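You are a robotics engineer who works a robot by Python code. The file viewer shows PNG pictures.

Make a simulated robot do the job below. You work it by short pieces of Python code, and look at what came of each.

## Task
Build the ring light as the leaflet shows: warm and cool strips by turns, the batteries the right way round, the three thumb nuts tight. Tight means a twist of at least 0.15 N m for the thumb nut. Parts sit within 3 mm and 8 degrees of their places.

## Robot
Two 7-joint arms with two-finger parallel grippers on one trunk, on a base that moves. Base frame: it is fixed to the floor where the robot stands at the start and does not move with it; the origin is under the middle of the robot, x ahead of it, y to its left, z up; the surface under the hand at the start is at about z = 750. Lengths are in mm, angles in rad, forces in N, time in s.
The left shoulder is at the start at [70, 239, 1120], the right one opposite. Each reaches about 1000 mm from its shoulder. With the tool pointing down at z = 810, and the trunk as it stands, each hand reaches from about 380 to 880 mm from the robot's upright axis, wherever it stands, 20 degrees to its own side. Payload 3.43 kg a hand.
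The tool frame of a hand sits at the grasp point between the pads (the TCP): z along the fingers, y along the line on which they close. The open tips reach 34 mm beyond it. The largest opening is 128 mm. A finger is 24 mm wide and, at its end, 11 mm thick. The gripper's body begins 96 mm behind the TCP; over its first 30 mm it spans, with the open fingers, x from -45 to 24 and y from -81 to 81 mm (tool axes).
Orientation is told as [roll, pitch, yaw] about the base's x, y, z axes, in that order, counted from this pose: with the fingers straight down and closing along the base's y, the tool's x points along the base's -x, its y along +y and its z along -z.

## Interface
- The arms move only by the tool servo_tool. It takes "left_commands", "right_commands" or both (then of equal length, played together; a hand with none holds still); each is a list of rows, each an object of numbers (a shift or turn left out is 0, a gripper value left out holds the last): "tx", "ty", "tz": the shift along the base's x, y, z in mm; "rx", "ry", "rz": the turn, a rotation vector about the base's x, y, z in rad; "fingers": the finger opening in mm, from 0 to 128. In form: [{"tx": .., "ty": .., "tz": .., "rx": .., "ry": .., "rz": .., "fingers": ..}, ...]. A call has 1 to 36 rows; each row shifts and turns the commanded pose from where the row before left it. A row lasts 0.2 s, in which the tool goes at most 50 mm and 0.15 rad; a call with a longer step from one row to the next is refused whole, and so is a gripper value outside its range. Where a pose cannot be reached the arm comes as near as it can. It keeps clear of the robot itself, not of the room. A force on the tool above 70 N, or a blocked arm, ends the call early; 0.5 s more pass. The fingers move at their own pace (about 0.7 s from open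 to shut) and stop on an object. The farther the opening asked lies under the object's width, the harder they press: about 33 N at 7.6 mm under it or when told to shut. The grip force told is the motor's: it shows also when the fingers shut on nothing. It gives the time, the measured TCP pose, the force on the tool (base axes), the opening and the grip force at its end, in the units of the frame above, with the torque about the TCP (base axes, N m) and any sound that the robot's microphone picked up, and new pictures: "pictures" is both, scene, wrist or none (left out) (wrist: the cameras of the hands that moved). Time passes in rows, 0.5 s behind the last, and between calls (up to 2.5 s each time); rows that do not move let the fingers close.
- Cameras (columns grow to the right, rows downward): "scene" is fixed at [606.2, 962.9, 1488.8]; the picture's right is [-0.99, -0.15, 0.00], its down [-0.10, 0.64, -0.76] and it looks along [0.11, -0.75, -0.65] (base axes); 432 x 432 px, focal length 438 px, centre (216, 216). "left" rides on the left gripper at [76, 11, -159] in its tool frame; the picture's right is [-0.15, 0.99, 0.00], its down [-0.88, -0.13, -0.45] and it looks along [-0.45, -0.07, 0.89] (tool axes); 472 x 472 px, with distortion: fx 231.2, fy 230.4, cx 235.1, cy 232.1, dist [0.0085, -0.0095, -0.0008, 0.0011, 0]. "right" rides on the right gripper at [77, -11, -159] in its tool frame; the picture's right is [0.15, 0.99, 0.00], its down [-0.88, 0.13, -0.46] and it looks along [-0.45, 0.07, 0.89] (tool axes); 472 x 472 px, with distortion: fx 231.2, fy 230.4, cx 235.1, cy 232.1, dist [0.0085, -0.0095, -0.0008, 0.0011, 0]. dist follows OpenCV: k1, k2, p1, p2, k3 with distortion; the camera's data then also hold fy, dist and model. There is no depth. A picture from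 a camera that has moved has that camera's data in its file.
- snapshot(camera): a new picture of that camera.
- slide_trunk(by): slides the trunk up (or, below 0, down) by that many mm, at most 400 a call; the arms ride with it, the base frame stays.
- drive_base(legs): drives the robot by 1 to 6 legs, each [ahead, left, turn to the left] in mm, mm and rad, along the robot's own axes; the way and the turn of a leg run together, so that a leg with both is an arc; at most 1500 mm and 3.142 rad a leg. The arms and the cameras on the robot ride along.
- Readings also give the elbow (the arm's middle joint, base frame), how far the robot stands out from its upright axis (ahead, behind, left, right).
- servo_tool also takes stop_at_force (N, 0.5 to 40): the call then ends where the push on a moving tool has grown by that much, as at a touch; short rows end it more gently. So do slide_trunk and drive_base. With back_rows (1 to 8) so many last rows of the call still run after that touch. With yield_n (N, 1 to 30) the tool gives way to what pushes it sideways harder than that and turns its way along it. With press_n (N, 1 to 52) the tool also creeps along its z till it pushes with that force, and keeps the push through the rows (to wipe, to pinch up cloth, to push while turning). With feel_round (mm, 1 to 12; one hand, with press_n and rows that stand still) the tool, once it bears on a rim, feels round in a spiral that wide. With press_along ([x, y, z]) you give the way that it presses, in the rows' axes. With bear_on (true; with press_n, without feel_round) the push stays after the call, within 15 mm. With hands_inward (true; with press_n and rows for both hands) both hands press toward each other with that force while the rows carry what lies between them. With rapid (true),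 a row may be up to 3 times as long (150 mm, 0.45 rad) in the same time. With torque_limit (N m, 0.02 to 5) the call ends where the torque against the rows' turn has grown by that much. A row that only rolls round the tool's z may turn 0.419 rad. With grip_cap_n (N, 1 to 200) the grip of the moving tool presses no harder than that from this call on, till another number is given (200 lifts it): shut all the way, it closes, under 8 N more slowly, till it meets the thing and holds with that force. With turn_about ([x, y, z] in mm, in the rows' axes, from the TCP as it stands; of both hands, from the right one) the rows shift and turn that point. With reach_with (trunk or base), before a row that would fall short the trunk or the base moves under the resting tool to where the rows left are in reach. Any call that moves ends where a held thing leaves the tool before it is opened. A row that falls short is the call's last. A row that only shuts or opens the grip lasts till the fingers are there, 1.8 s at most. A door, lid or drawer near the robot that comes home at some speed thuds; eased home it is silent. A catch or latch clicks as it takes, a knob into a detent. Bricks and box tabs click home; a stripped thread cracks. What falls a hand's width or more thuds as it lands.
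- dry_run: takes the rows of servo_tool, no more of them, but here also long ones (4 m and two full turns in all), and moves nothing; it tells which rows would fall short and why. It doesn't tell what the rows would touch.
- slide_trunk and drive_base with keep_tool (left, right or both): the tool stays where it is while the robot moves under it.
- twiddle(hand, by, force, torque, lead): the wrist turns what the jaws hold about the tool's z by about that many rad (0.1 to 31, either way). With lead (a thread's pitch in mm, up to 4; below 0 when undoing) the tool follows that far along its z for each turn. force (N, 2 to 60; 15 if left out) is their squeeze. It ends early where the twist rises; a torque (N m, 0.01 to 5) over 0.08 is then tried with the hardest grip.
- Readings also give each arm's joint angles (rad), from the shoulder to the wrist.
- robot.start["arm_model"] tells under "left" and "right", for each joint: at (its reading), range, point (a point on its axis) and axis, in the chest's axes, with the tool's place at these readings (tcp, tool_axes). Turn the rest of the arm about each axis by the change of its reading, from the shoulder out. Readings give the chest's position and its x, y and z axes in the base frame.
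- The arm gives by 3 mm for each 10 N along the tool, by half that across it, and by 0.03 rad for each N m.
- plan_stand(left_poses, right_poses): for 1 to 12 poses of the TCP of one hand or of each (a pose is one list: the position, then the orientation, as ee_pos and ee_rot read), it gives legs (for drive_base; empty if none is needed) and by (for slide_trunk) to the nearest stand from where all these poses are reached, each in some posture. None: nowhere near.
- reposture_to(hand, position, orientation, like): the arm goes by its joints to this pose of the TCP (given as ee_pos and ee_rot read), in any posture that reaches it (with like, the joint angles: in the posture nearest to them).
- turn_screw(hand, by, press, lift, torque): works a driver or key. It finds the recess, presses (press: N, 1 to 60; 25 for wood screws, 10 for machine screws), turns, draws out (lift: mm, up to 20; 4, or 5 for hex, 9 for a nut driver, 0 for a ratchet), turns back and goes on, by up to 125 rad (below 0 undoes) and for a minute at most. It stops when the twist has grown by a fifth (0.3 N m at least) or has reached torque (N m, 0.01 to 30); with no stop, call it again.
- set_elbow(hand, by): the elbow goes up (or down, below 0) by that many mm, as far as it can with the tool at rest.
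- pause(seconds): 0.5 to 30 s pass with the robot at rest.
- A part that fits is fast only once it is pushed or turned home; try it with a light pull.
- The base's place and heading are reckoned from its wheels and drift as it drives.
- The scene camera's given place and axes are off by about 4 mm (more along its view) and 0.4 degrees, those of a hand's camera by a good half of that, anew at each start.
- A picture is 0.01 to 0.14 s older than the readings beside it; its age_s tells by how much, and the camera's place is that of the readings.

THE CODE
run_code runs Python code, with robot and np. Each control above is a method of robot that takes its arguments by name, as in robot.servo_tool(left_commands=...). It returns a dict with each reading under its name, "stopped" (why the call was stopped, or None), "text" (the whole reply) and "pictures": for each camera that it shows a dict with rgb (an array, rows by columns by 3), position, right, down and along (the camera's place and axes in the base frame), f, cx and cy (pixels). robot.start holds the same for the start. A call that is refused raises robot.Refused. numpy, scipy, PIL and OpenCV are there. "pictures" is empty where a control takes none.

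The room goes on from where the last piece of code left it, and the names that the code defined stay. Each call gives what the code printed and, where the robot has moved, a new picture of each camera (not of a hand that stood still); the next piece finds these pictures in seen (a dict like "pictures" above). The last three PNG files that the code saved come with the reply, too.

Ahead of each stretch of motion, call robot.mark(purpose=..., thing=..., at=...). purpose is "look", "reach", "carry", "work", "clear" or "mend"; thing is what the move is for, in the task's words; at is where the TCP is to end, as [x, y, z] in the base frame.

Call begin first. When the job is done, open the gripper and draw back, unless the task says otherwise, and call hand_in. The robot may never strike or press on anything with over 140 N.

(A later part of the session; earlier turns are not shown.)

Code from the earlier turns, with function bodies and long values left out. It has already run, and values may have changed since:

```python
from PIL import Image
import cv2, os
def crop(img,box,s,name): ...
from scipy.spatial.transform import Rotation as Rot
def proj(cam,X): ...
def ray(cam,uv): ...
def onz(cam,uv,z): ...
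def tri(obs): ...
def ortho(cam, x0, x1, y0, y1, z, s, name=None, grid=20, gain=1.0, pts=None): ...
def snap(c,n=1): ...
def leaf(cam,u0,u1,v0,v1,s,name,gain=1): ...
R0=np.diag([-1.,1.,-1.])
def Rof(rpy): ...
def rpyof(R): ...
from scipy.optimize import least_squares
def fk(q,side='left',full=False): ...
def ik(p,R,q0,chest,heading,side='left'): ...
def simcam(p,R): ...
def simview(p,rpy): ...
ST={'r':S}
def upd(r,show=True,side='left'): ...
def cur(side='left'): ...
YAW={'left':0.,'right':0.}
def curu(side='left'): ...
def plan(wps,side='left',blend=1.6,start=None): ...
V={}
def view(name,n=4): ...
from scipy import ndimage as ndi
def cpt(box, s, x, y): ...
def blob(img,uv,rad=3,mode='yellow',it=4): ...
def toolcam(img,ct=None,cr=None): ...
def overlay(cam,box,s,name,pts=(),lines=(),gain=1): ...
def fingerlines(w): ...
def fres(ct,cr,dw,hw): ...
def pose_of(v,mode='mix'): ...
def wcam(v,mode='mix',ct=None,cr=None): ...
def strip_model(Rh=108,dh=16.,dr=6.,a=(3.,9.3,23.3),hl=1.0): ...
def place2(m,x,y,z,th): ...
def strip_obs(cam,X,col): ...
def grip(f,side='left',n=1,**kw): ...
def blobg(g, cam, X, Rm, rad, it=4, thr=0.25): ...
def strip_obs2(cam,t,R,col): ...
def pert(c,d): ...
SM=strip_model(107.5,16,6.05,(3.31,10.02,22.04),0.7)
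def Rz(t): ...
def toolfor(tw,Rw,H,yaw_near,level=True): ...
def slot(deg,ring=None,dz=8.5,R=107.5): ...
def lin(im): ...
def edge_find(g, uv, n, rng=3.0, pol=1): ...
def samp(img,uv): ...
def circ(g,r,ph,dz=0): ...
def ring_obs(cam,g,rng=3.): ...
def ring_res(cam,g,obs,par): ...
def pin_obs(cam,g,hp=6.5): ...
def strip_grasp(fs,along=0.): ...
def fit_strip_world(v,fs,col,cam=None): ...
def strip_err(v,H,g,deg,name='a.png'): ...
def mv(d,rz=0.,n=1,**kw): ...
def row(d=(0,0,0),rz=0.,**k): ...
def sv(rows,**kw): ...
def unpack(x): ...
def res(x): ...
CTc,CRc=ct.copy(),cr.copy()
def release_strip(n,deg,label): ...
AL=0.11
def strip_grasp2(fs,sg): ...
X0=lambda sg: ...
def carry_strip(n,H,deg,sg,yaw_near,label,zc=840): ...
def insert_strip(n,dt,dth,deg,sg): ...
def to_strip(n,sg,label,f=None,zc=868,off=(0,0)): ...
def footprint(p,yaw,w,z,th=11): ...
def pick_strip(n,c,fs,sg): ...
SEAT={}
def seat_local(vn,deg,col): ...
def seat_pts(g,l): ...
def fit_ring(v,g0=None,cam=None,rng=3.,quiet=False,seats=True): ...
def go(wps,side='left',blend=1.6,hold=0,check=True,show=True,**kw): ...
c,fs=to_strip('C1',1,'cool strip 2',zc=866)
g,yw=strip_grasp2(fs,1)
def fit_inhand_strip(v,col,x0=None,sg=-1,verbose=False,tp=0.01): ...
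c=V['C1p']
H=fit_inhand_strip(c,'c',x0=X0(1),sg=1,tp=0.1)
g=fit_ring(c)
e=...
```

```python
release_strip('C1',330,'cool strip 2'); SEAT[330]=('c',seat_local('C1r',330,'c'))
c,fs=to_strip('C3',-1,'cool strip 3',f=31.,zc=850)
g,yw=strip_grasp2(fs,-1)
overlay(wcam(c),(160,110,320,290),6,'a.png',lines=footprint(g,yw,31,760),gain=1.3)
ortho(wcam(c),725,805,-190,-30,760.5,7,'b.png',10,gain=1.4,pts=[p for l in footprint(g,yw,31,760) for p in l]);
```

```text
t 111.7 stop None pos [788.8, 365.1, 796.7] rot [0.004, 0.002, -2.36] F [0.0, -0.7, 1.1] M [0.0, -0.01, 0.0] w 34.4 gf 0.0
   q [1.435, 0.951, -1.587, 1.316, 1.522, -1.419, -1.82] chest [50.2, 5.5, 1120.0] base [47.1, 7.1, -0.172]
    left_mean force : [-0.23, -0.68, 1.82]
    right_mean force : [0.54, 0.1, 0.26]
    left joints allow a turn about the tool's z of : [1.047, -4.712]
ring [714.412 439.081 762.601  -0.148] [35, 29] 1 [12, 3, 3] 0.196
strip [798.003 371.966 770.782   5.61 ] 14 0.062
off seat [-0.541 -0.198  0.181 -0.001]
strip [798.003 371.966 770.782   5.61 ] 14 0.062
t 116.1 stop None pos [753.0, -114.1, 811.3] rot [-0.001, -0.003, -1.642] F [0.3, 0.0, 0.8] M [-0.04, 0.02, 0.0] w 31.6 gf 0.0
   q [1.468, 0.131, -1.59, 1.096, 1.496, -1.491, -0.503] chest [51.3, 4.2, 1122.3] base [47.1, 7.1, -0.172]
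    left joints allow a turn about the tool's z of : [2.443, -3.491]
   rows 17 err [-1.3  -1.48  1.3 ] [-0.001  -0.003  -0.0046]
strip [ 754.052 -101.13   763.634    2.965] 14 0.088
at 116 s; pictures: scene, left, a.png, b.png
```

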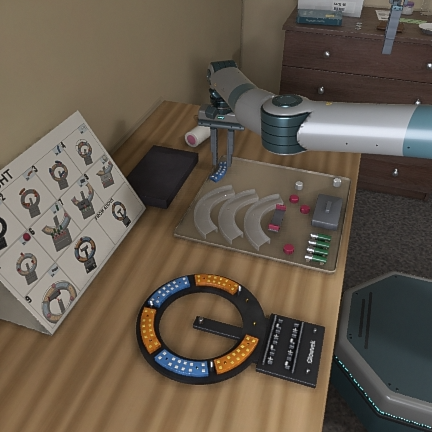

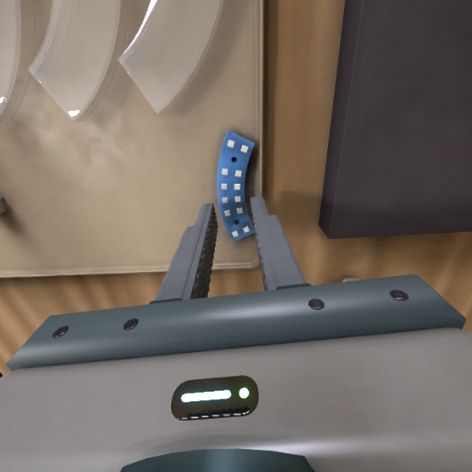

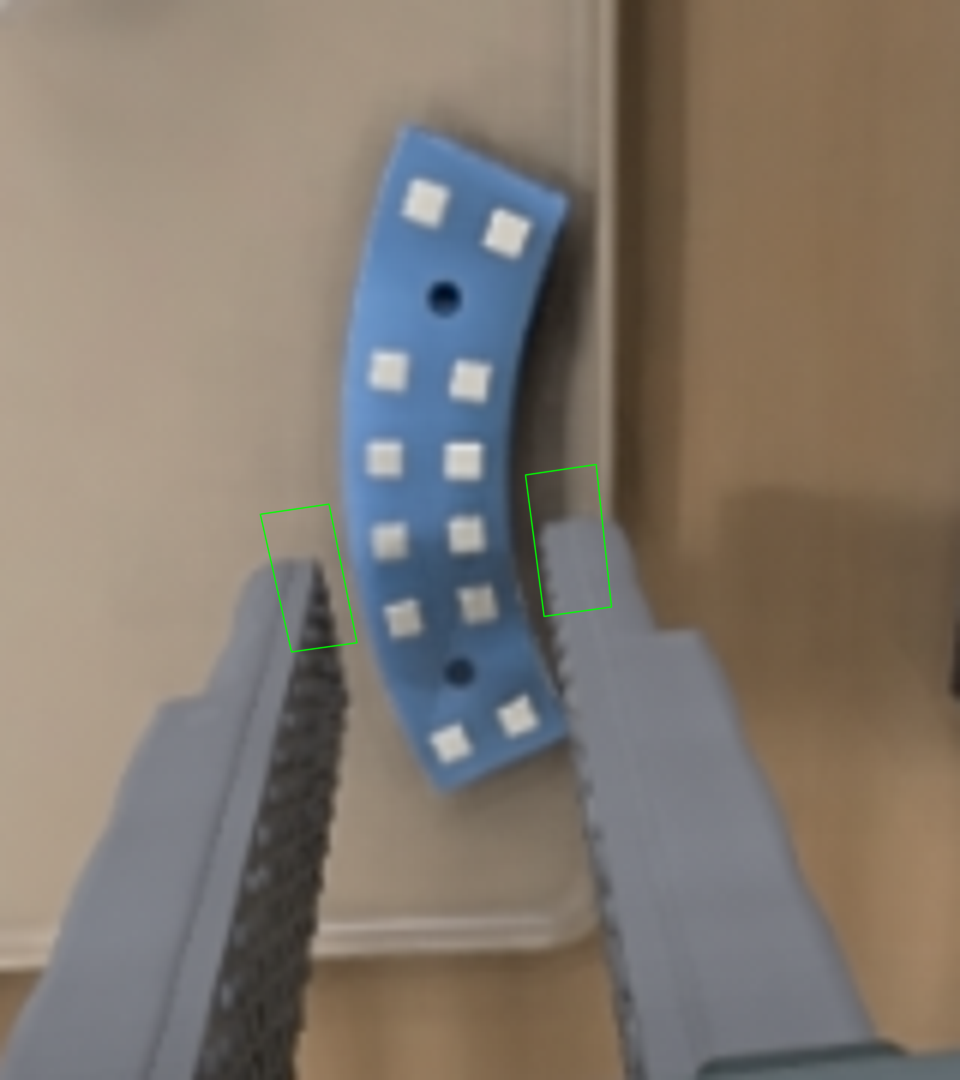

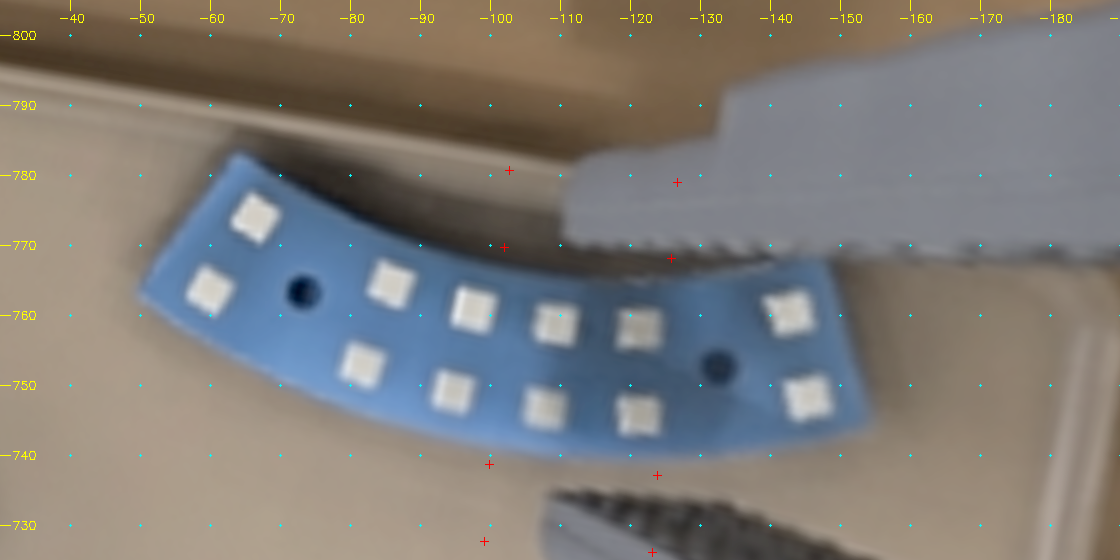

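```python
pt,Rt=pose_of(c); dy=(yw-rpyof(Rt)[2]+np.pi)%(2*np.pi)-np.pi
u=np.array([np.cos(fs[3]+AL),np.sin(fs[3]+AL),0.])   # toward the robot
d=np.r_[g,795.8]-pt+0.5*u; print(d,dy,u)
zrest=(fs[2]+23.9)-795.8
rows=[row([d[0]*0.6,d[1]*0.6,d[2]*0.35],dy*0.6),row([d[0]*0.4,d[1]*0.4,d[2]*0.4],dy*0.4),row([0,0,d[2]*0.25]),row([0,0,-2.0]),row(2.0*u+[0,0,-0.6]),row(2.5*u+[0,0,-1.2]),row(2.5*u+[0,0,-2]),row(1.5*u+[0,0,zrest+5.8]),row()]
r=sv(rows,stop_at_force=12)
c2=view('C3d',4); Hh=fit_inhand_strip(c2,'c',x0=X0(-1)+[0,3,0,0,0,0],sg=-1)
crop(c2['rgb'],(170,110,310,280),5,'a.png')
```

```text
[ -1.00741481   1.85332752 -15.89130269] 0.0037132322016759645 [-0.99777756  0.06663288  0.        ]
t 118.3 stop stopped in row 8 (left hand): the force on the tool changed by as much as was asked; the commanded pose now lies on the row's line, as far along as the tool got pos [752.5, -111.6, 794.0] rot [0.012, -0.003, -1.639] F [0.4, 1.1, 0.9] M [0.05, -0.05, 0.0] w 31.6 gf 0.0
   q [1.445, 0.141, -1.592, 1.119, 1.464, -1.468, -0.483] chest [51.2, 4.2, 1122.1] base [47.0, 7.1, -0.172]
    left joints allow a turn about the tool's z of : [2.443, -3.491]
    stopped in row 8 (left hand) : the force on the tool changed by as much as was asked; the commanded pose now lies on the row's line, as far along as the tool got
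in hand [11.7233  0.6995 32.1192  0.0213  0.0005  0.111 ] rms 0.094 14
at 118 s; pictures: scene, left, a.png
```

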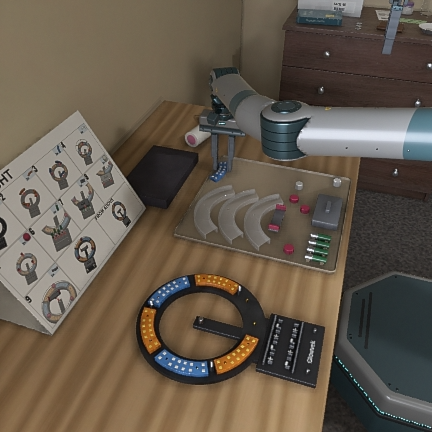

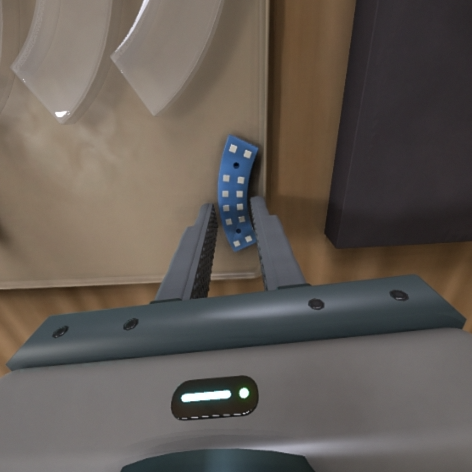

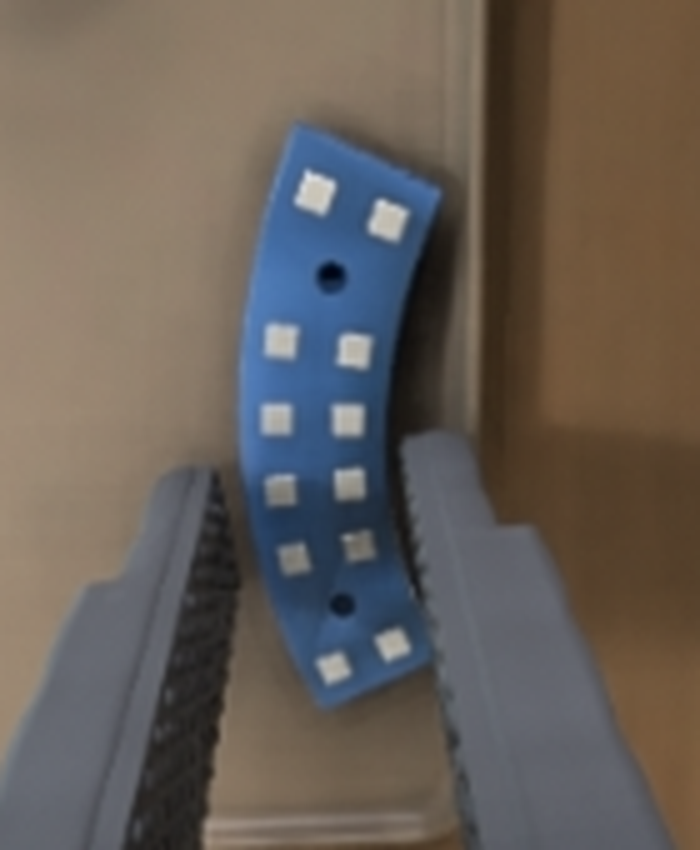

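```python
rows=[row(2.5*u),row(2.5*u+[0,0,-0.2]),row(2.0*u+[0,0,-0.5]),row(1.0*u+[0,0,-1.3]),row([0,0,-2]),row([0,0,-2]),row([0,0,-1.5]),row()]
r=sv(rows,stop_at_force=9)
c2=view('C3d',4); Hh=fit_inhand_strip(c2,'c',x0=X0(-1)+[0,3,0,0,0,0],sg=-1)
crop(c2['rgb'],(170,110,310,280),5,'a.png')
```

```text
t 120.1 stop None pos [742.9, -110.2, 788.8] rot [-0.001, 0.002, -1.64] F [-0.6, 0.6, 0.6] M [0.0, 0.02, 0.04] w 31.0 gf 0.0
   q [1.433, 0.145, -1.593, 1.138, 1.463, -1.475, -0.468] chest [51.2, 4.3, 1122.4] base [47.1, 7.1, -0.172]
    left joints allow a turn about the tool's z of : [2.443, -3.491]
in hand [11.7895  2.5854 25.627   0.0052 -0.0054  0.121 ] rms 0.096 14
at 120 s; pictures: scene, left, a.png
```

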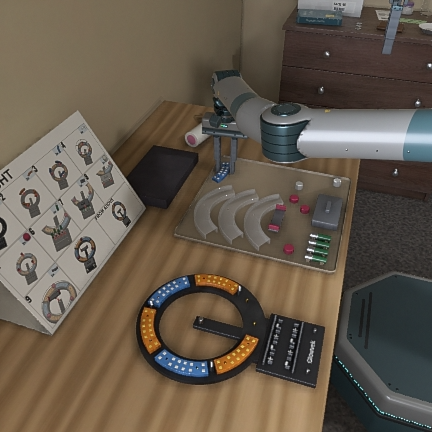

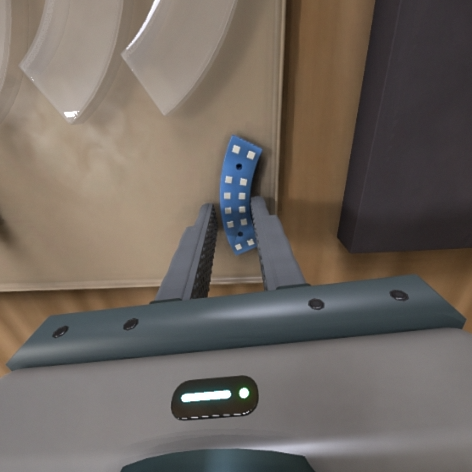

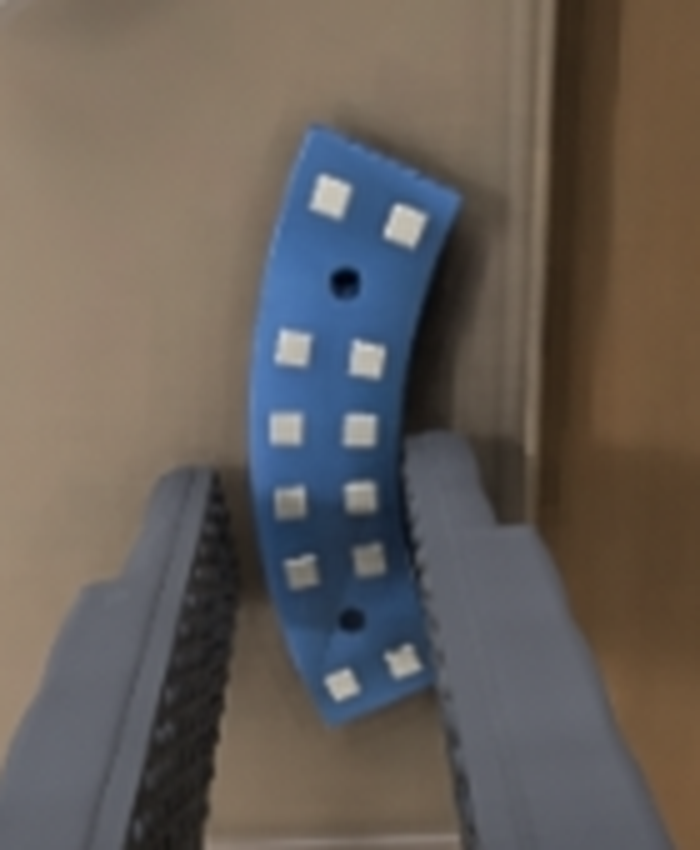

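```python
r=sv([row([0,0,-0.7],fingers=0.),row(),row()],grip_cap_n=12)
c=view('C3g',4); H=fit_inhand_strip(c,'c',x0=X0(-1),sg=-1)
if 23<ST['r']['left_grip_width']<25.3 and H[0][2]<26.2:
    e=carry_strip('C3',H,210,-1,-1.1,'cool strip 3',zc=842)
```

```text
t 121.5 stop None pos [742.8, -110.4, 788.9] rot [-0.002, 0.001, -1.637] F [0.1, 0.1, 2.7] M [-0.02, 0.0, 0.04] w 24.5 gf 10.0
   q [1.433, 0.145, -1.592, 1.138, 1.461, -1.475, -0.466] chest [51.0, 4.3, 1122.4] base [47.1, 7.1, -0.172]
    left_mean force : [0.23, 0.07, 2.53]
    right_mean force : [0.27, -0.11, -0.19]
    left joints allow a turn about the tool's z of : [2.443, -3.491]
in hand [12.2058 -0.2857 25.3799  0.0111 -0.0037  0.1143] rms 0.071 12
[620.47294627 389.61615332 796.01817191] [ 0.          0.         -1.08793261]
t 127.0 stop None pos [621.7, 389.9, 807.3] rot [0.006, 0.002, -1.086] F [0.7, 0.5, -0.7] M [0.02, 0.0, -0.01] w 24.5 gf 9.7
   q [1.381, 1.307, -1.56, 1.93, 1.456, -1.424, -0.284] chest [49.2, 4.5, 1125.0] base [47.1, 7.1, -0.172]
    left joints allow a turn about the tool's z of : [2.618, -3.316]
   rows 22 err [ 1.23  0.28 -1.72] [0.006  0.002  0.0019]
in hand [12.1492 -0.1717 25.5169 -0.0103 -0.008   0.1145] rms 0.045 13
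ring [714.585 439.989 762.842  -0.158] [24, 8] 0 [9, 8] 0.135
hole->pin [[-2.37, 0.92, -11.65], [-2.61, 0.82, -11.91]] tilt [-0.0163 -0.0016]
move [ -2.55   0.86 -11.72] turn -0.0045
at 127 s; pictures: scene, left, a.png
```

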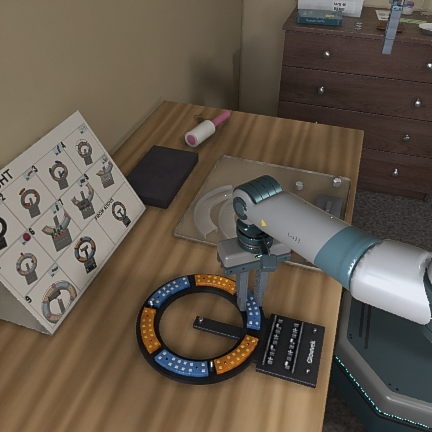

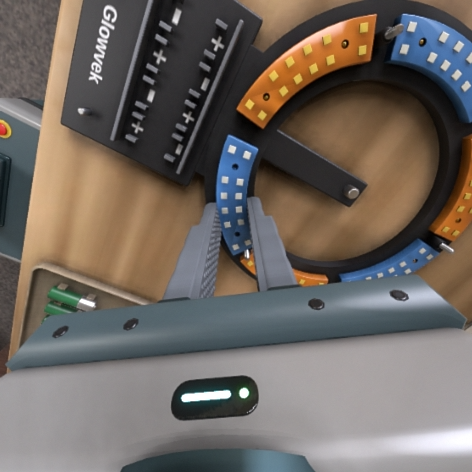

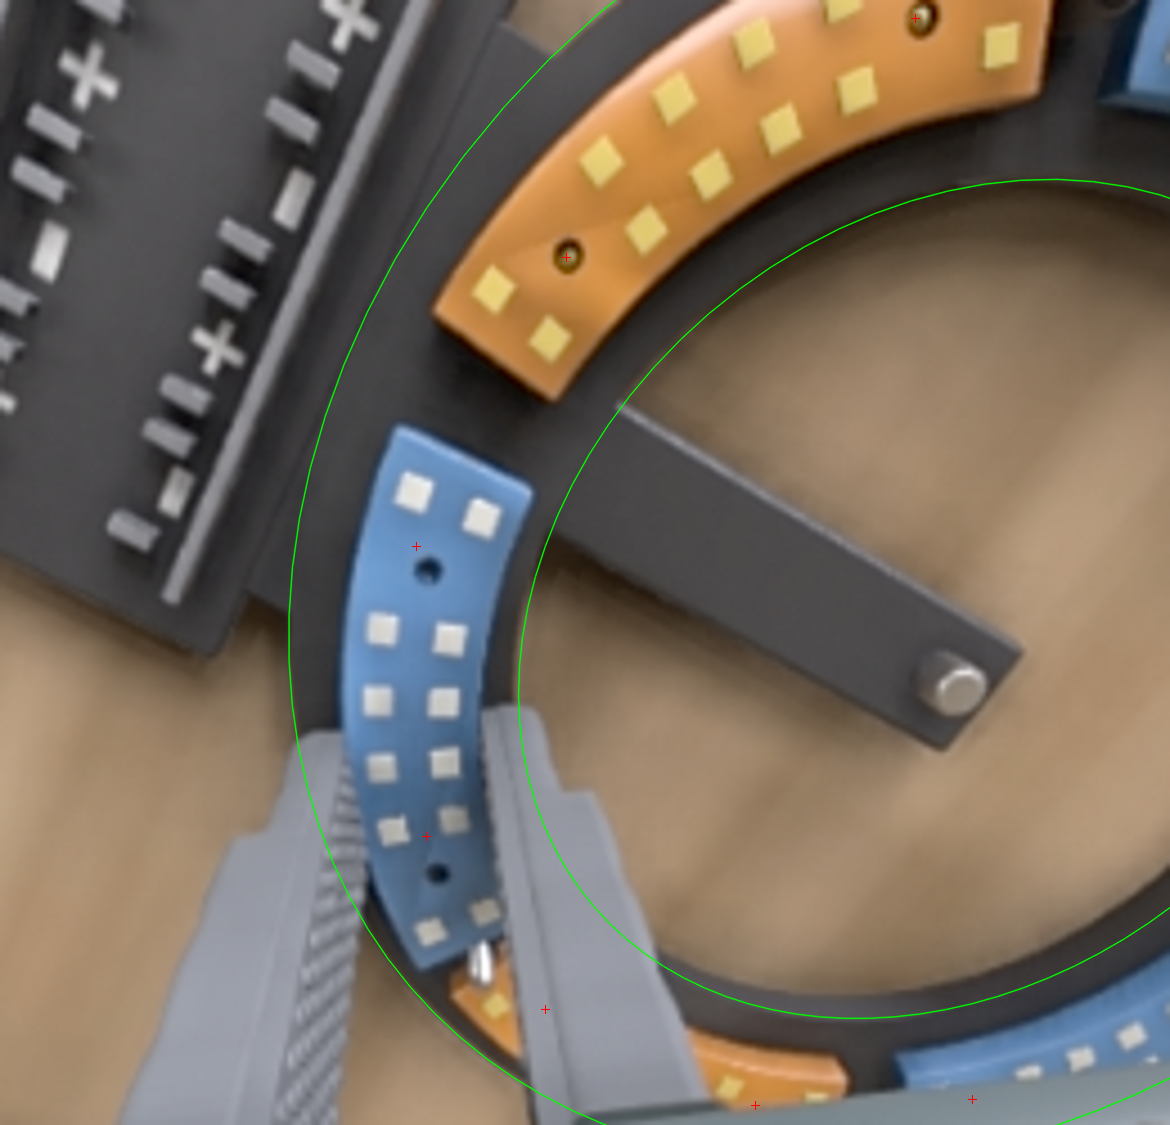

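```python
dt,dth=e
dz=-dt[2]+1.0
r=sv([row([dt[0]*0.6,dt[1]*0.6,-0.8],dth*0.6),row([dt[0]*0.4,dt[1]*0.4,-1.2],dth*0.4)]+[row([0,0,-(dz-2)/7])]*7,stop_at_force=6)
c=view('C3i',4); H=fit_inhand_strip(c,'c',x0=X0(-1),sg=-1); g=fit_ring(c); e=strip_err(c,H,g,210,None)
crop(c['rgb'],(185,120,285,270),5,'b.png')
# diffusers, from pictures taken on the way
ims=[ortho(wcam(V[n]),560,810,-40,230,775,3,None,20,gain=1.0) for n in ['W3f','C2h']]
Image.fromarray(np.hstack(ims)).save('a.png')
```

```text
t 129.3 stop None pos [619.6, 390.0, 796.5] rot [0.003, -0.002, -1.095] F [0.2, 0.6, 1.5] M [0.06, 0.05, 0.02] w 24.5 gf 10.1
   q [1.356, 1.309, -1.566, 1.93, 1.443, -1.396, -0.29] chest [49.0, 4.5, 1125.1] base [47.1, 7.1, -0.172]
    left joints allow a turn about the tool's z of : [2.618, -3.316]
in hand [12.1403 -0.17   25.4994 -0.006  -0.0064  0.115 ] rms 0.038 13
ring [714.26  440.145 762.794  -0.16 ] [16, 6] 0 [9, 4] 0.185
hole->pin [[-0.47, 1.32, 0.17], [-0.37, 1.36, -0.29]] tilt [-0.0117  0.0038]
move [-0.4   1.34 -0.02] turn 0.0017
at 129 s; pictures: scene, left, b.png, a.png
```

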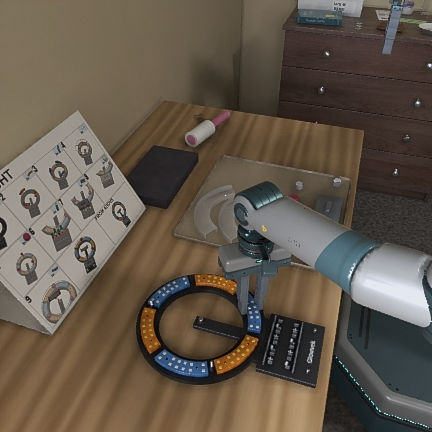

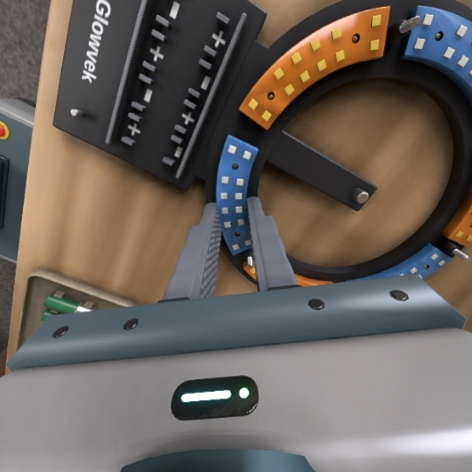

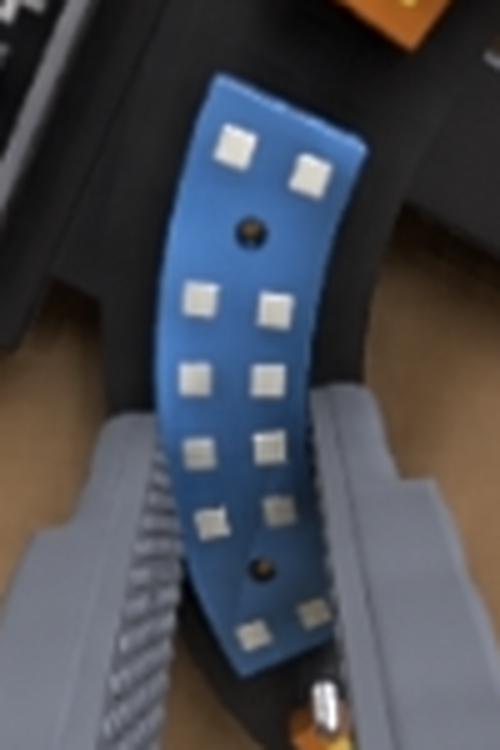

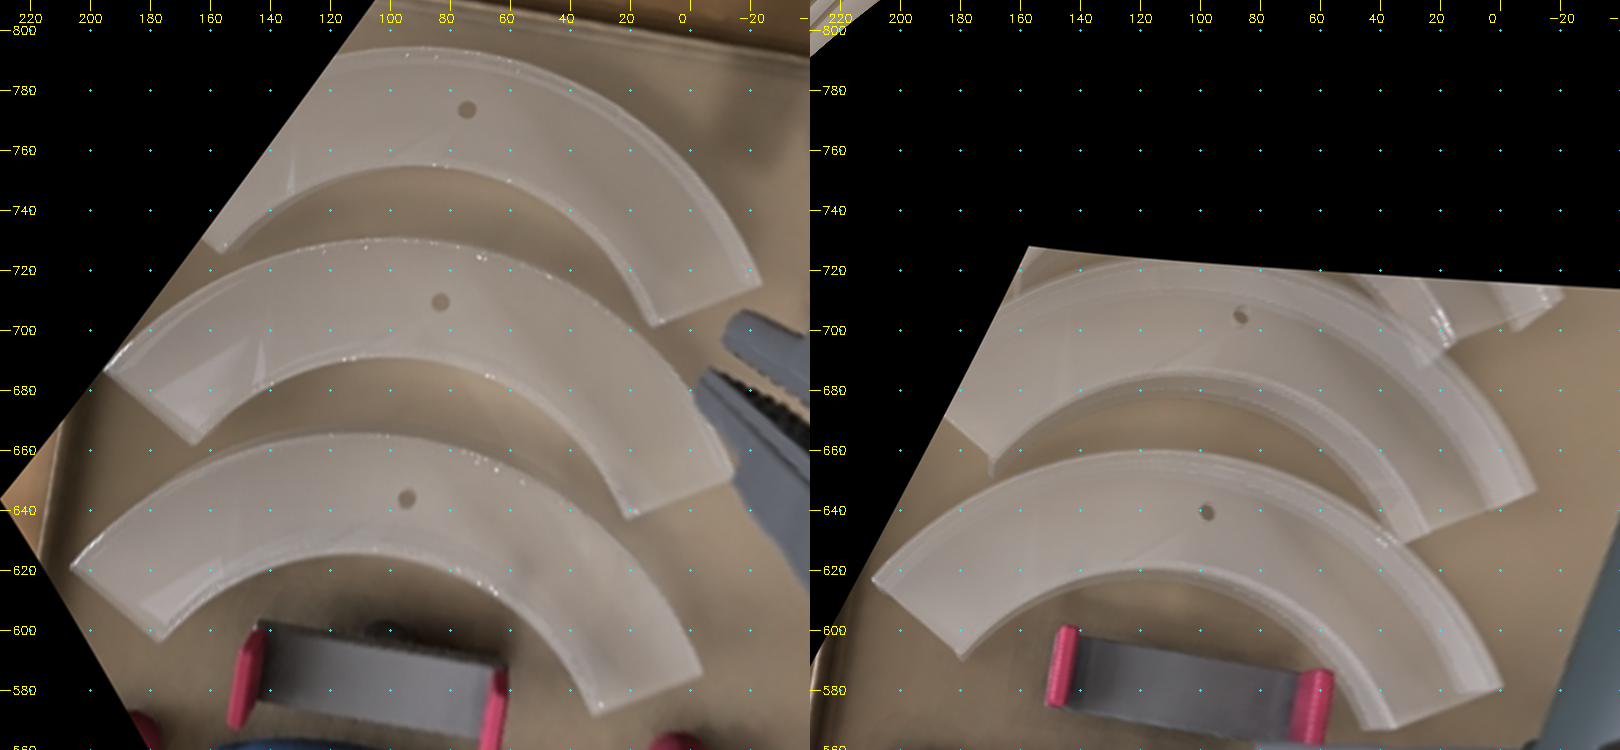

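```python
release_strip('C3',210,'cool strip 3')
DP=dict(Ro=127.5,Ri=87.5,A=np.radians(59.))
def dpts(par):
    # edge samples in the diffuser's frame (origin: hole on the top face, x outward): points, outward normals, tangents, kind
    Pt=[];N=[];K=[]
    for key,sg in (('Ro',1),('Ri',-1)):
        for t in np.radians(np.arange(-55,55.1,2.5)):
            e=np.array([np.cos(t),np.sin(t),0]); Pt.append(par[key]*e-[107.5,0,0]); N.append(sg*e); K.append(0 if sg>0 else 1)
    for sg in (1,-1):
        t=sg*par['A']; e=np.array([np.cos(t),np.sin(t),0]); n=sg*np.array([-np.sin(t),np.cos(t),0])
        for rr in np.arange(92,124,2.5): Pt.append(rr*e-[107.5,0,0]); N.append(n); K.append(2)
    return np.array(Pt),np.array(N),np.array(K)
def fingermask(v,uv,grow=2.5):
    c=toolcam(None,CTc,CRc); m=np.zeros((472,472),np.uint8); w=v['w']/2
    for sg in (-1,1):
        for (z0,z1,t) in ((34,0,11),(5,-96,22)):
            X=np.array([[a,sg*b,z] for a in (-12.5,12.5) for b in (w,w+t) for z in (z0,z1)])
            cv2.fillConvexPoly(m,cv2.convexHull(np.round(proj(c,X)).astype(np.int32)),1)
    cv2.fillConvexPoly(m,np.array([[0,318],[472,266],[472,472],[0,472]],np.int32),1)
    d=ndi.distance_transform_edt(1-m); inside=(uv>4).all(1)&(uv<467).all(1)
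    return inside&(ndi.map_coordinates(d,[uv[:,1],uv[:,0]],order=0,mode='nearest')>grow)
def dif_obs(v,cam,t,R,rng=3.,par=None):
    Pt,N,K=dpts(DP if par is None else par); X=Pt@R.T+t; Nw=N@R.T; img=np.asarray(cam['rgb'],float)
    vis=(((X-cam['position'])*Nw).sum(1)>2)|(K==2)
    T=np.cross(R[:,2],Nw); uv=proj(cam,X); tt=proj(cam,X+0.3*T)-uv; tt/=np.linalg.norm(tt,axis=1)[:,None]
    n=np.stack([-tt[:,1],tt[:,0]],1); n*=np.sign(((proj(cam,X+Nw)-uv)*n).sum(1))[:,None]
    off,st=edge_find(img[...,2],uv,n,rng,-1); e=uv+off[:,None]*n
    ok=vis&(st>4)&fingermask(v,uv,4)
    return ok,e,n
def hole_obs(cam,t,R,sign=-1):
    return blobg(sign*np.asarray(cam['rgb'],float)[...,2],cam,t,R,6.5,it=6)
DIF={'D1':[642,96,770,-0.17],'D2':[707.5,84.5,770,-0.17],'D3':[772.5,74.5,770,-0.17]}
dv=[('W3f','D1'),('W3f','D2'),('W3f','D3'),('C2h','D1'),('C2h','D2'),('ring0','D1'),('ring0','D2'),('ring0','D3'),('w1a','D1'),('w1a','D2'),('w1a','D3'),('w1b','D1'),('w1b','D2'),('w1b','D3'),('C3h','D3'),('C3h','D2')]
dn=list(DIF); dvs=sorted(set(a for a,b in dv)); WC={n:wcam(V[n]) for n in dvs}
x=np.r_[127.5,87.5,np.radians(59),770,np.concatenate([[DIF[n][0],DIF[n][1],DIF[n][3]] for n in dn]),np.zeros(6*len(dvs))]
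for it in range(4):
    par=dict(Ro=x[0],Ri=x[1],A=x[2]); D=x[13:].reshape(-1,6); O={}
    for vn,n in dv:
        a=x[4+3*dn.index(n):][:3]; t=np.r_[a[:2],x[3]]; cam=pert(WC[vn],D[dvs.index(vn)])
        h=hole_obs(cam,t,Rz(a[2])) if fingermask(V[vn],proj(cam,t)[None],8)[0] and proj(cam,t).min()>10 else None
        O[vn,n]=(dif_obs(V[vn],cam,t,Rz(a[2]),4. if it<2 else 2.,par),h)
    def res(x):
        Pt,_,_=dpts(dict(Ro=x[0],Ri=x[1],A=x[2])); D=x[13:].reshape(-1,6); out=[]
        for vn,n in dv:
            a=x[4+3*dn.index(n):][:3]; cam=pert(WC[vn],D[dvs.index(vn)]); (ok,e,nn),h=O[vn,n]
            out.append(((proj(cam,place2(Pt,a[0],a[1],x[3],a[2]))-e)*nn).sum(1)[ok])
            if h is not None and h[1]>10: out.append(3*(proj(cam,np.r_[a[:2],x[3]])-h[0]))
        out.append((D*0.25/np.r_[[0.5]*3,[0.0012]*3]).ravel()); return np.concatenate(out)
    s=least_squares(res,x,loss='soft_l1',f_scale=0.25,x_scale='jac'); x=s.x
print(np.round(x[:13],3),np.degrees(x[2]),np.median(np.abs(s.fun)),[(k,int(o[0][0].sum()),None if o[1] is None else round(o[1][1])) for k,o in O.items()])
DP=dict(Ro=x[0],Ri=x[1],A=x[2])
for i,n in enumerate(dn): DIF[n]=[x[4+3*i],x[5+3*i],x[3],x[6+3*i]]
def doutline(t,R):
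    a=np.linspace(-DP['A'],DP['A'],40); e=np.stack([np.cos(a),np.sin(a),0*a],1)
    L=np.vstack([DP['Ro']*e,DP['Ri']*e[::-1],DP['Ro']*e[:1]])-[107.5,0,0]; return L@R.T+t
overlay(WC['W3f'],(0,0,300,260),4,'a.png',lines=[doutline(np.array(a[:3]),Rz(a[3])) for a in DIF.values()],pts=[a[:3] for a in DIF.values()]);
```

```text
t 129.8 stop None pos [619.5, 389.9, 796.3] rot [0.001, 0.0, -1.095] F [1.1, 0.1, 2.7] M [0.04, 0.05, -0.01] w 34.1 gf 0.0
   q [1.356, 1.307, -1.566, 1.929, 1.443, -1.398, -0.29] chest [49.0, 4.4, 1125.0] base [47.1, 7.1, -0.172]
    left_mean force : [0.49, 0.47, 2.34]
    right_mean force : [0.03, 0.11, 0.25]
    left joints allow a turn about the tool's z of : [2.618, -3.316]
ring [714.795 439.584 762.666  -0.159] [16, 7] 0 [9, 4] 0.214
strip [614.674 400.16  770.973   3.503] 14 0.076
off seat [ 0.326 -1.127  0.307 -0.003]
[127.802  86.992   1.035 768.87  642.087  96.448  -0.172 709.279  84.797  -0.17  774.967  75.524  -0.168] 59.32602119779595 0.0831785883130042 [(('W3f', 'D1'), 74, 29), (('W3f', 'D2'), 74, 30), (('W3f', 'D3'), 41, 29), (('C2h', 'D1'), 62, 21), (('C2h', 'D2'), 44, 17), (('ring0', 'D1'), 47, 18), (('ring0', 'D2'), 49, 19), (('ring0', 'D3'), 59, 26), (('w1a', 'D1'), 41, None), (('w1a', 'D2'), 32, None), (('w1a', 'D3'), 29, None), (('w1b', 'D1'), 38, None), (('w1b', 'D2'), 27, None), (('w1b', 'D3'), 27, None), (('C3h', 'D3'), 23, None), (('C3h', 'D2'), 24, None)]
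at 130 s; pictures: scene, left, a.png
```

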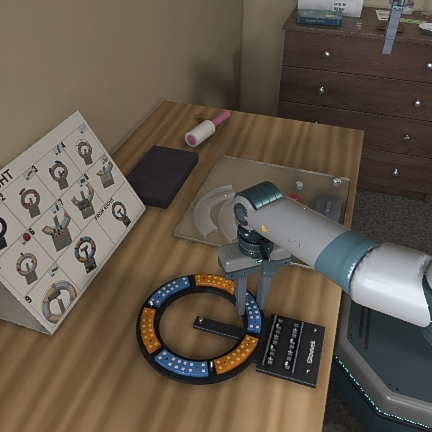

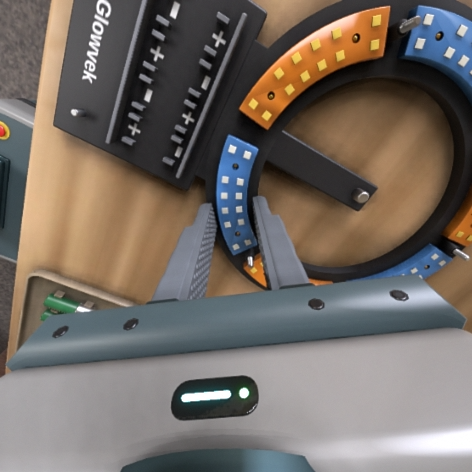

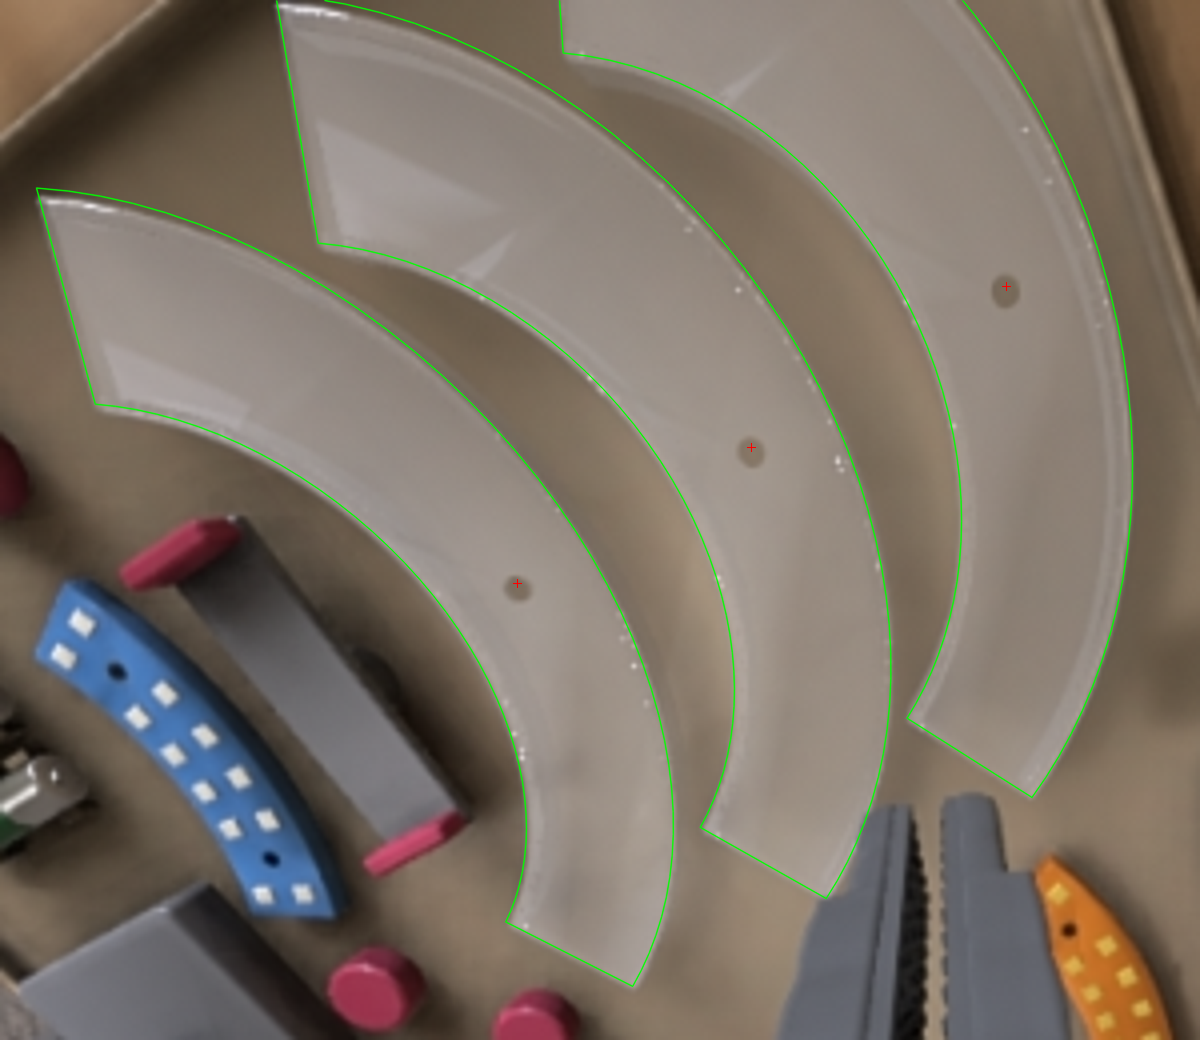

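```python
SEAT[210]=('c',seat_local('C3r',210,'c')*[1,0,1,1]+[0,-54.0,0,0])
for n in dn:
    o=[(WC[vn],O[vn,n][1][0]) for vn,m in dv if m==n and O[vn,n][1] is not None]; print(n,tri(o))
ALD=0.128
def dif_grasp(fs,sg,al=None):
    th=fs[3]-sg*(ALD if al is None else al); cen=np.array(fs[:2])-107.5*np.array([np.cos(fs[3]),np.sin(fs[3])])
    return cen+106.6*np.array([np.cos(th),np.sin(th)]),(th-1.5*np.pi if sg<0 else th-0.5*np.pi)
ZD=770.
def fit_dif(v,fs,cam=None,zfix=True):
    cam=wcam(v) if cam is None else cam; x=np.array(fs,float); Pt,_,K=dpts(DP); z0=x[2]
    for it in range(4):
        ok,e,nn=dif_obs(v,cam,x[:3]-[0,0,1.0],Rz(x[3]),4. if it<2 else 2.); h=hole_obs(cam,x[:3],Rz(x[3]))
        def res(x):
            return np.r_[((proj(cam,place2(Pt,x[0],x[1],x[2]-1.0,x[3]))-e)*nn).sum(1)[ok],6*(proj(cam,x[:3])-h[0]),(x[2]-z0)*2]
        s=least_squares(res,x,loss='soft_l1',f_scale=0.6,x_scale='jac'); x=s.x
    print('dif',np.round(x,3),[int(ok[K==k].sum()) for k in range(3)],round(h[1]),np.median(np.abs(s.fun)).round(2),np.round(s.fun[-3:]/6,2)); return x
def to_dif(n,sg,label,zc=866):
    g,yw=dif_grasp(DIF[n],sg); p0,a0=curu()
    if sg<0: yw+=2*np.pi
    robot.mark(purpose='reach',thing=label,at=[float(g[0]),float(g[1]),789])
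    d=np.r_[g,0]-p0; d[2]=0; d/=np.linalg.norm(d)
    r=go([dict(p=p0+[0,0,42],v=25),dict(p=np.r_[(p0+25*d)[:2],zc]),dict(p=np.r_[g-15*d[:2],zc],a=[0,0,yw],f=50.),dict(p=np.r_[g,zc-20],v=30),dict(p=np.r_[g,816],v=20)],blend=1.8,hold=1)
    c=view(n+'h',6); fs=fit_dif(c,np.r_[DIF[n][:2],ZD,DIF[n][3]]); g,yw=dif_grasp(fs,sg)
    overlay(wcam(c),(80,30,380,290),4,'a.png',lines=footprint(g,yw,50,760)+[doutline(fs[:3]-[0,0,1],Rz(fs[3]))],pts=[fs[:3]])
    return c,fs
c,fs=to_dif('D1',1,'diffuser 1')
```

```text
strip [614.674 400.16  770.973   3.503] 14 0.076
D1 (array([641.3188275 ,  95.55359567, 768.55433192]), [array([ 0.12, -0.26]), array([-0.62, -0.04]), array([-0.25,  0.18])])
D2 (array([708.47864722,  84.06747   , 768.82056615]), [array([-0.08, -0.13]), array([-0.72,  0.1 ]), array([-0.08,  0.24])])
D3 (array([774.37133191,  74.84756741, 768.5004065 ]), [array([ 0.08, -0.1 ]), array([-0.04, -0.04])])
t 133.0 stop None pos [636.6, 81.8, 815.3] rot [-0.001, -0.004, -1.864] F [0.2, -0.2, 0.8] M [-0.01, 0.01, -0.03] w 50.2 gf 0.1
   q [1.435, 0.677, -1.578, 1.901, 1.44, -1.513, -0.468] chest [51.4, 4.1, 1122.6] base [47.1, 7.1, -0.172]
    left joints allow a turn about the tool's z of : [2.443, -3.491]
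   rows 14 err [-1.42 -1.54 -0.7 ] [-0.001  -0.004   0.0063]
dif [641.816  96.214 770.245  -0.17 ] [23, 33, 23] 24 0.1 [0.03 0.08 0.08]
at 133 s; pictures: scene, left, a.png
```

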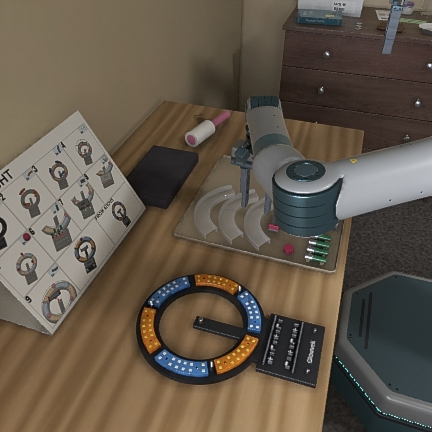

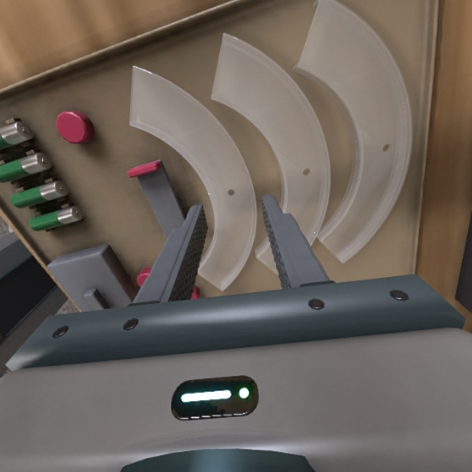

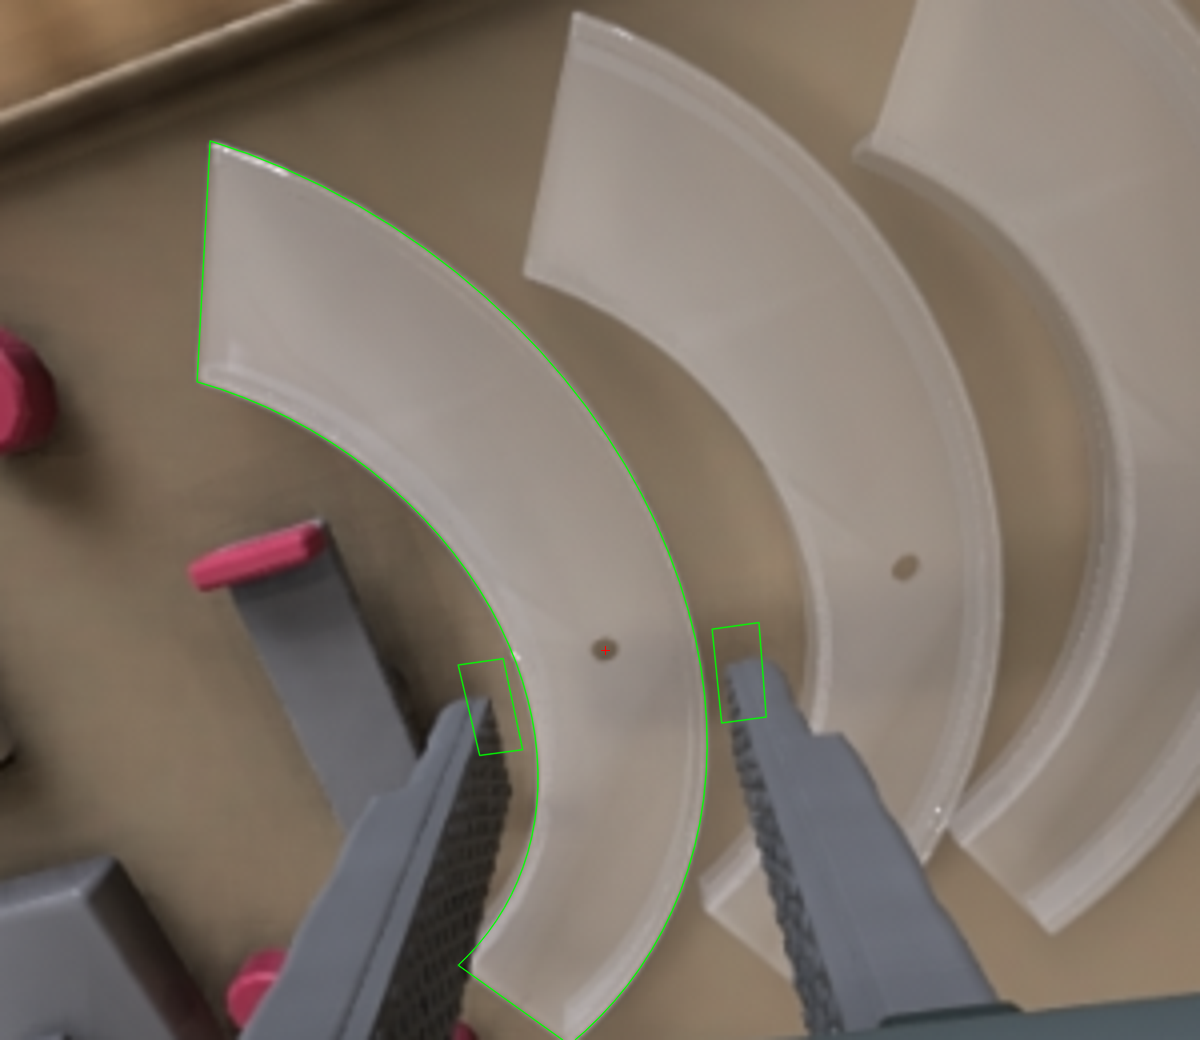

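```python
def fit_dif(v,fs,cam=None,zw=2.,tilt=None):
    cam=wcam(v) if cam is None else cam; x=np.r_[fs[:4],0,0]; Pt,_,K=dpts(DP); z0=x[2]
    RR=lambda x:Rot.from_rotvec([x[4],x[5],0]).as_matrix()@Rz(x[3])
    for it in range(4):
        ok,e,nn=dif_obs(v,cam,x[:3],RR(x),4. if it<2 else 2.); h=hole_obs(cam,x[:3],RR(x))
        def res(x):
            return np.r_[((proj(cam,Pt@RR(x).T+x[:3])-e)*nn).sum(1)[ok],x[4:6]*0.3/(tilt or 1e-4),6*(proj(cam,x[:3])-h[0])*(h[1]>8),(x[2]-z0)*zw]
        s=least_squares(res,x,loss='soft_l1',f_scale=0.6,x_scale='jac'); x=s.x
    print('dif',np.round(x,3),[int(ok[K==k].sum()) for k in range(3)],round(h[1]),np.median(np.abs(s.fun)).round(2),np.round(s.fun[-3:-1]/6,2)); return x
def dif_inhand(v,sg,z=-20.5,x0=None,zw=0.5,tilt=0.004):
    # in the frame of a tool that points straight down with yaw 0
    cam=toolcam(v['rgb'],R0@CTc,R0@CRc)
    x=fit_dif(v,[-13.6,sg*0.0,z,sg*(np.pi/2+ALD)] if x0 is None else x0,cam,zw,tilt)
    R=Rot.from_rotvec([x[4],x[5],0]).as_matrix()@Rz(x[3])
    overlay(cam,(80,10,400,290),3.6,'b.png',lines=[doutline(x[:3],R)],pts=[x[:3]])
    return (R0.T@x[:3],R0.T@R),x
def pick_dif(n,c,fs,sg):
    pt,Rt=pose_of(c); g,yw=dif_grasp(fs,sg); a=rpyof(Rt); dy=(yw-a[2]+np.pi)%(2*np.pi)-np.pi
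    d=np.r_[g,788.7]-pt; print('descend',np.round(d,2),round(dy,4)); assert np.linalg.norm(d[:2])<6 and -34<d[2]<-12
    r=sv([row([d[0]*0.6,d[1]*0.6,d[2]*0.2],dy*0.6),row([d[0]*0.4,d[1]*0.4,d[2]*0.3],dy*0.4),row([0,0,d[2]*0.27]),row([0,0,d[2]*0.16]),row([0,0,d[2]*0.07]),row(),row(fingers=0.),row(),row()],grip_cap_n=12)
    c=view(n+'g',4); return dif_inhand(c,sg,z=769-pose_of(c)[0][2])
fs=fit_dif(c,[641.8,96.2,769,-0.17])
H,xh=pick_dif('D1',c,fs,1)
```

```text
dif [641.751  96.044 769.342  -0.171  -0.      0.   ] [23, 33, 23] 24 0.07 [ 0.07 -0.03]
descend [  0.11   1.22 -25.99] -0.005
t 136.4 stop None pos [636.3, 83.2, 790.2] rot [0.002, -0.002, -1.872] F [1.5, 0.1, 2.5] M [-0.09, 0.09, 0.05] w 40.6 gf 10.3
   q [1.396, 0.675, -1.593, 1.888, 1.396, -1.485, -0.48] chest [51.5, 4.1, 1122.7] base [47.1, 7.1, -0.172]
    left_mean force : [0.16, 0.11, 0.28]
    right_mean force : [-0.1, -0.13, -0.01]
    left joints allow a turn about the tool's z of : [2.443, -3.491]
dif [-14.149  -0.058 -19.929   1.703   0.001  -0.001] [10, 20, 13] 24 0.07 [ 0.03 -0.02]
at 136 s; pictures: scene, left, b.png
```

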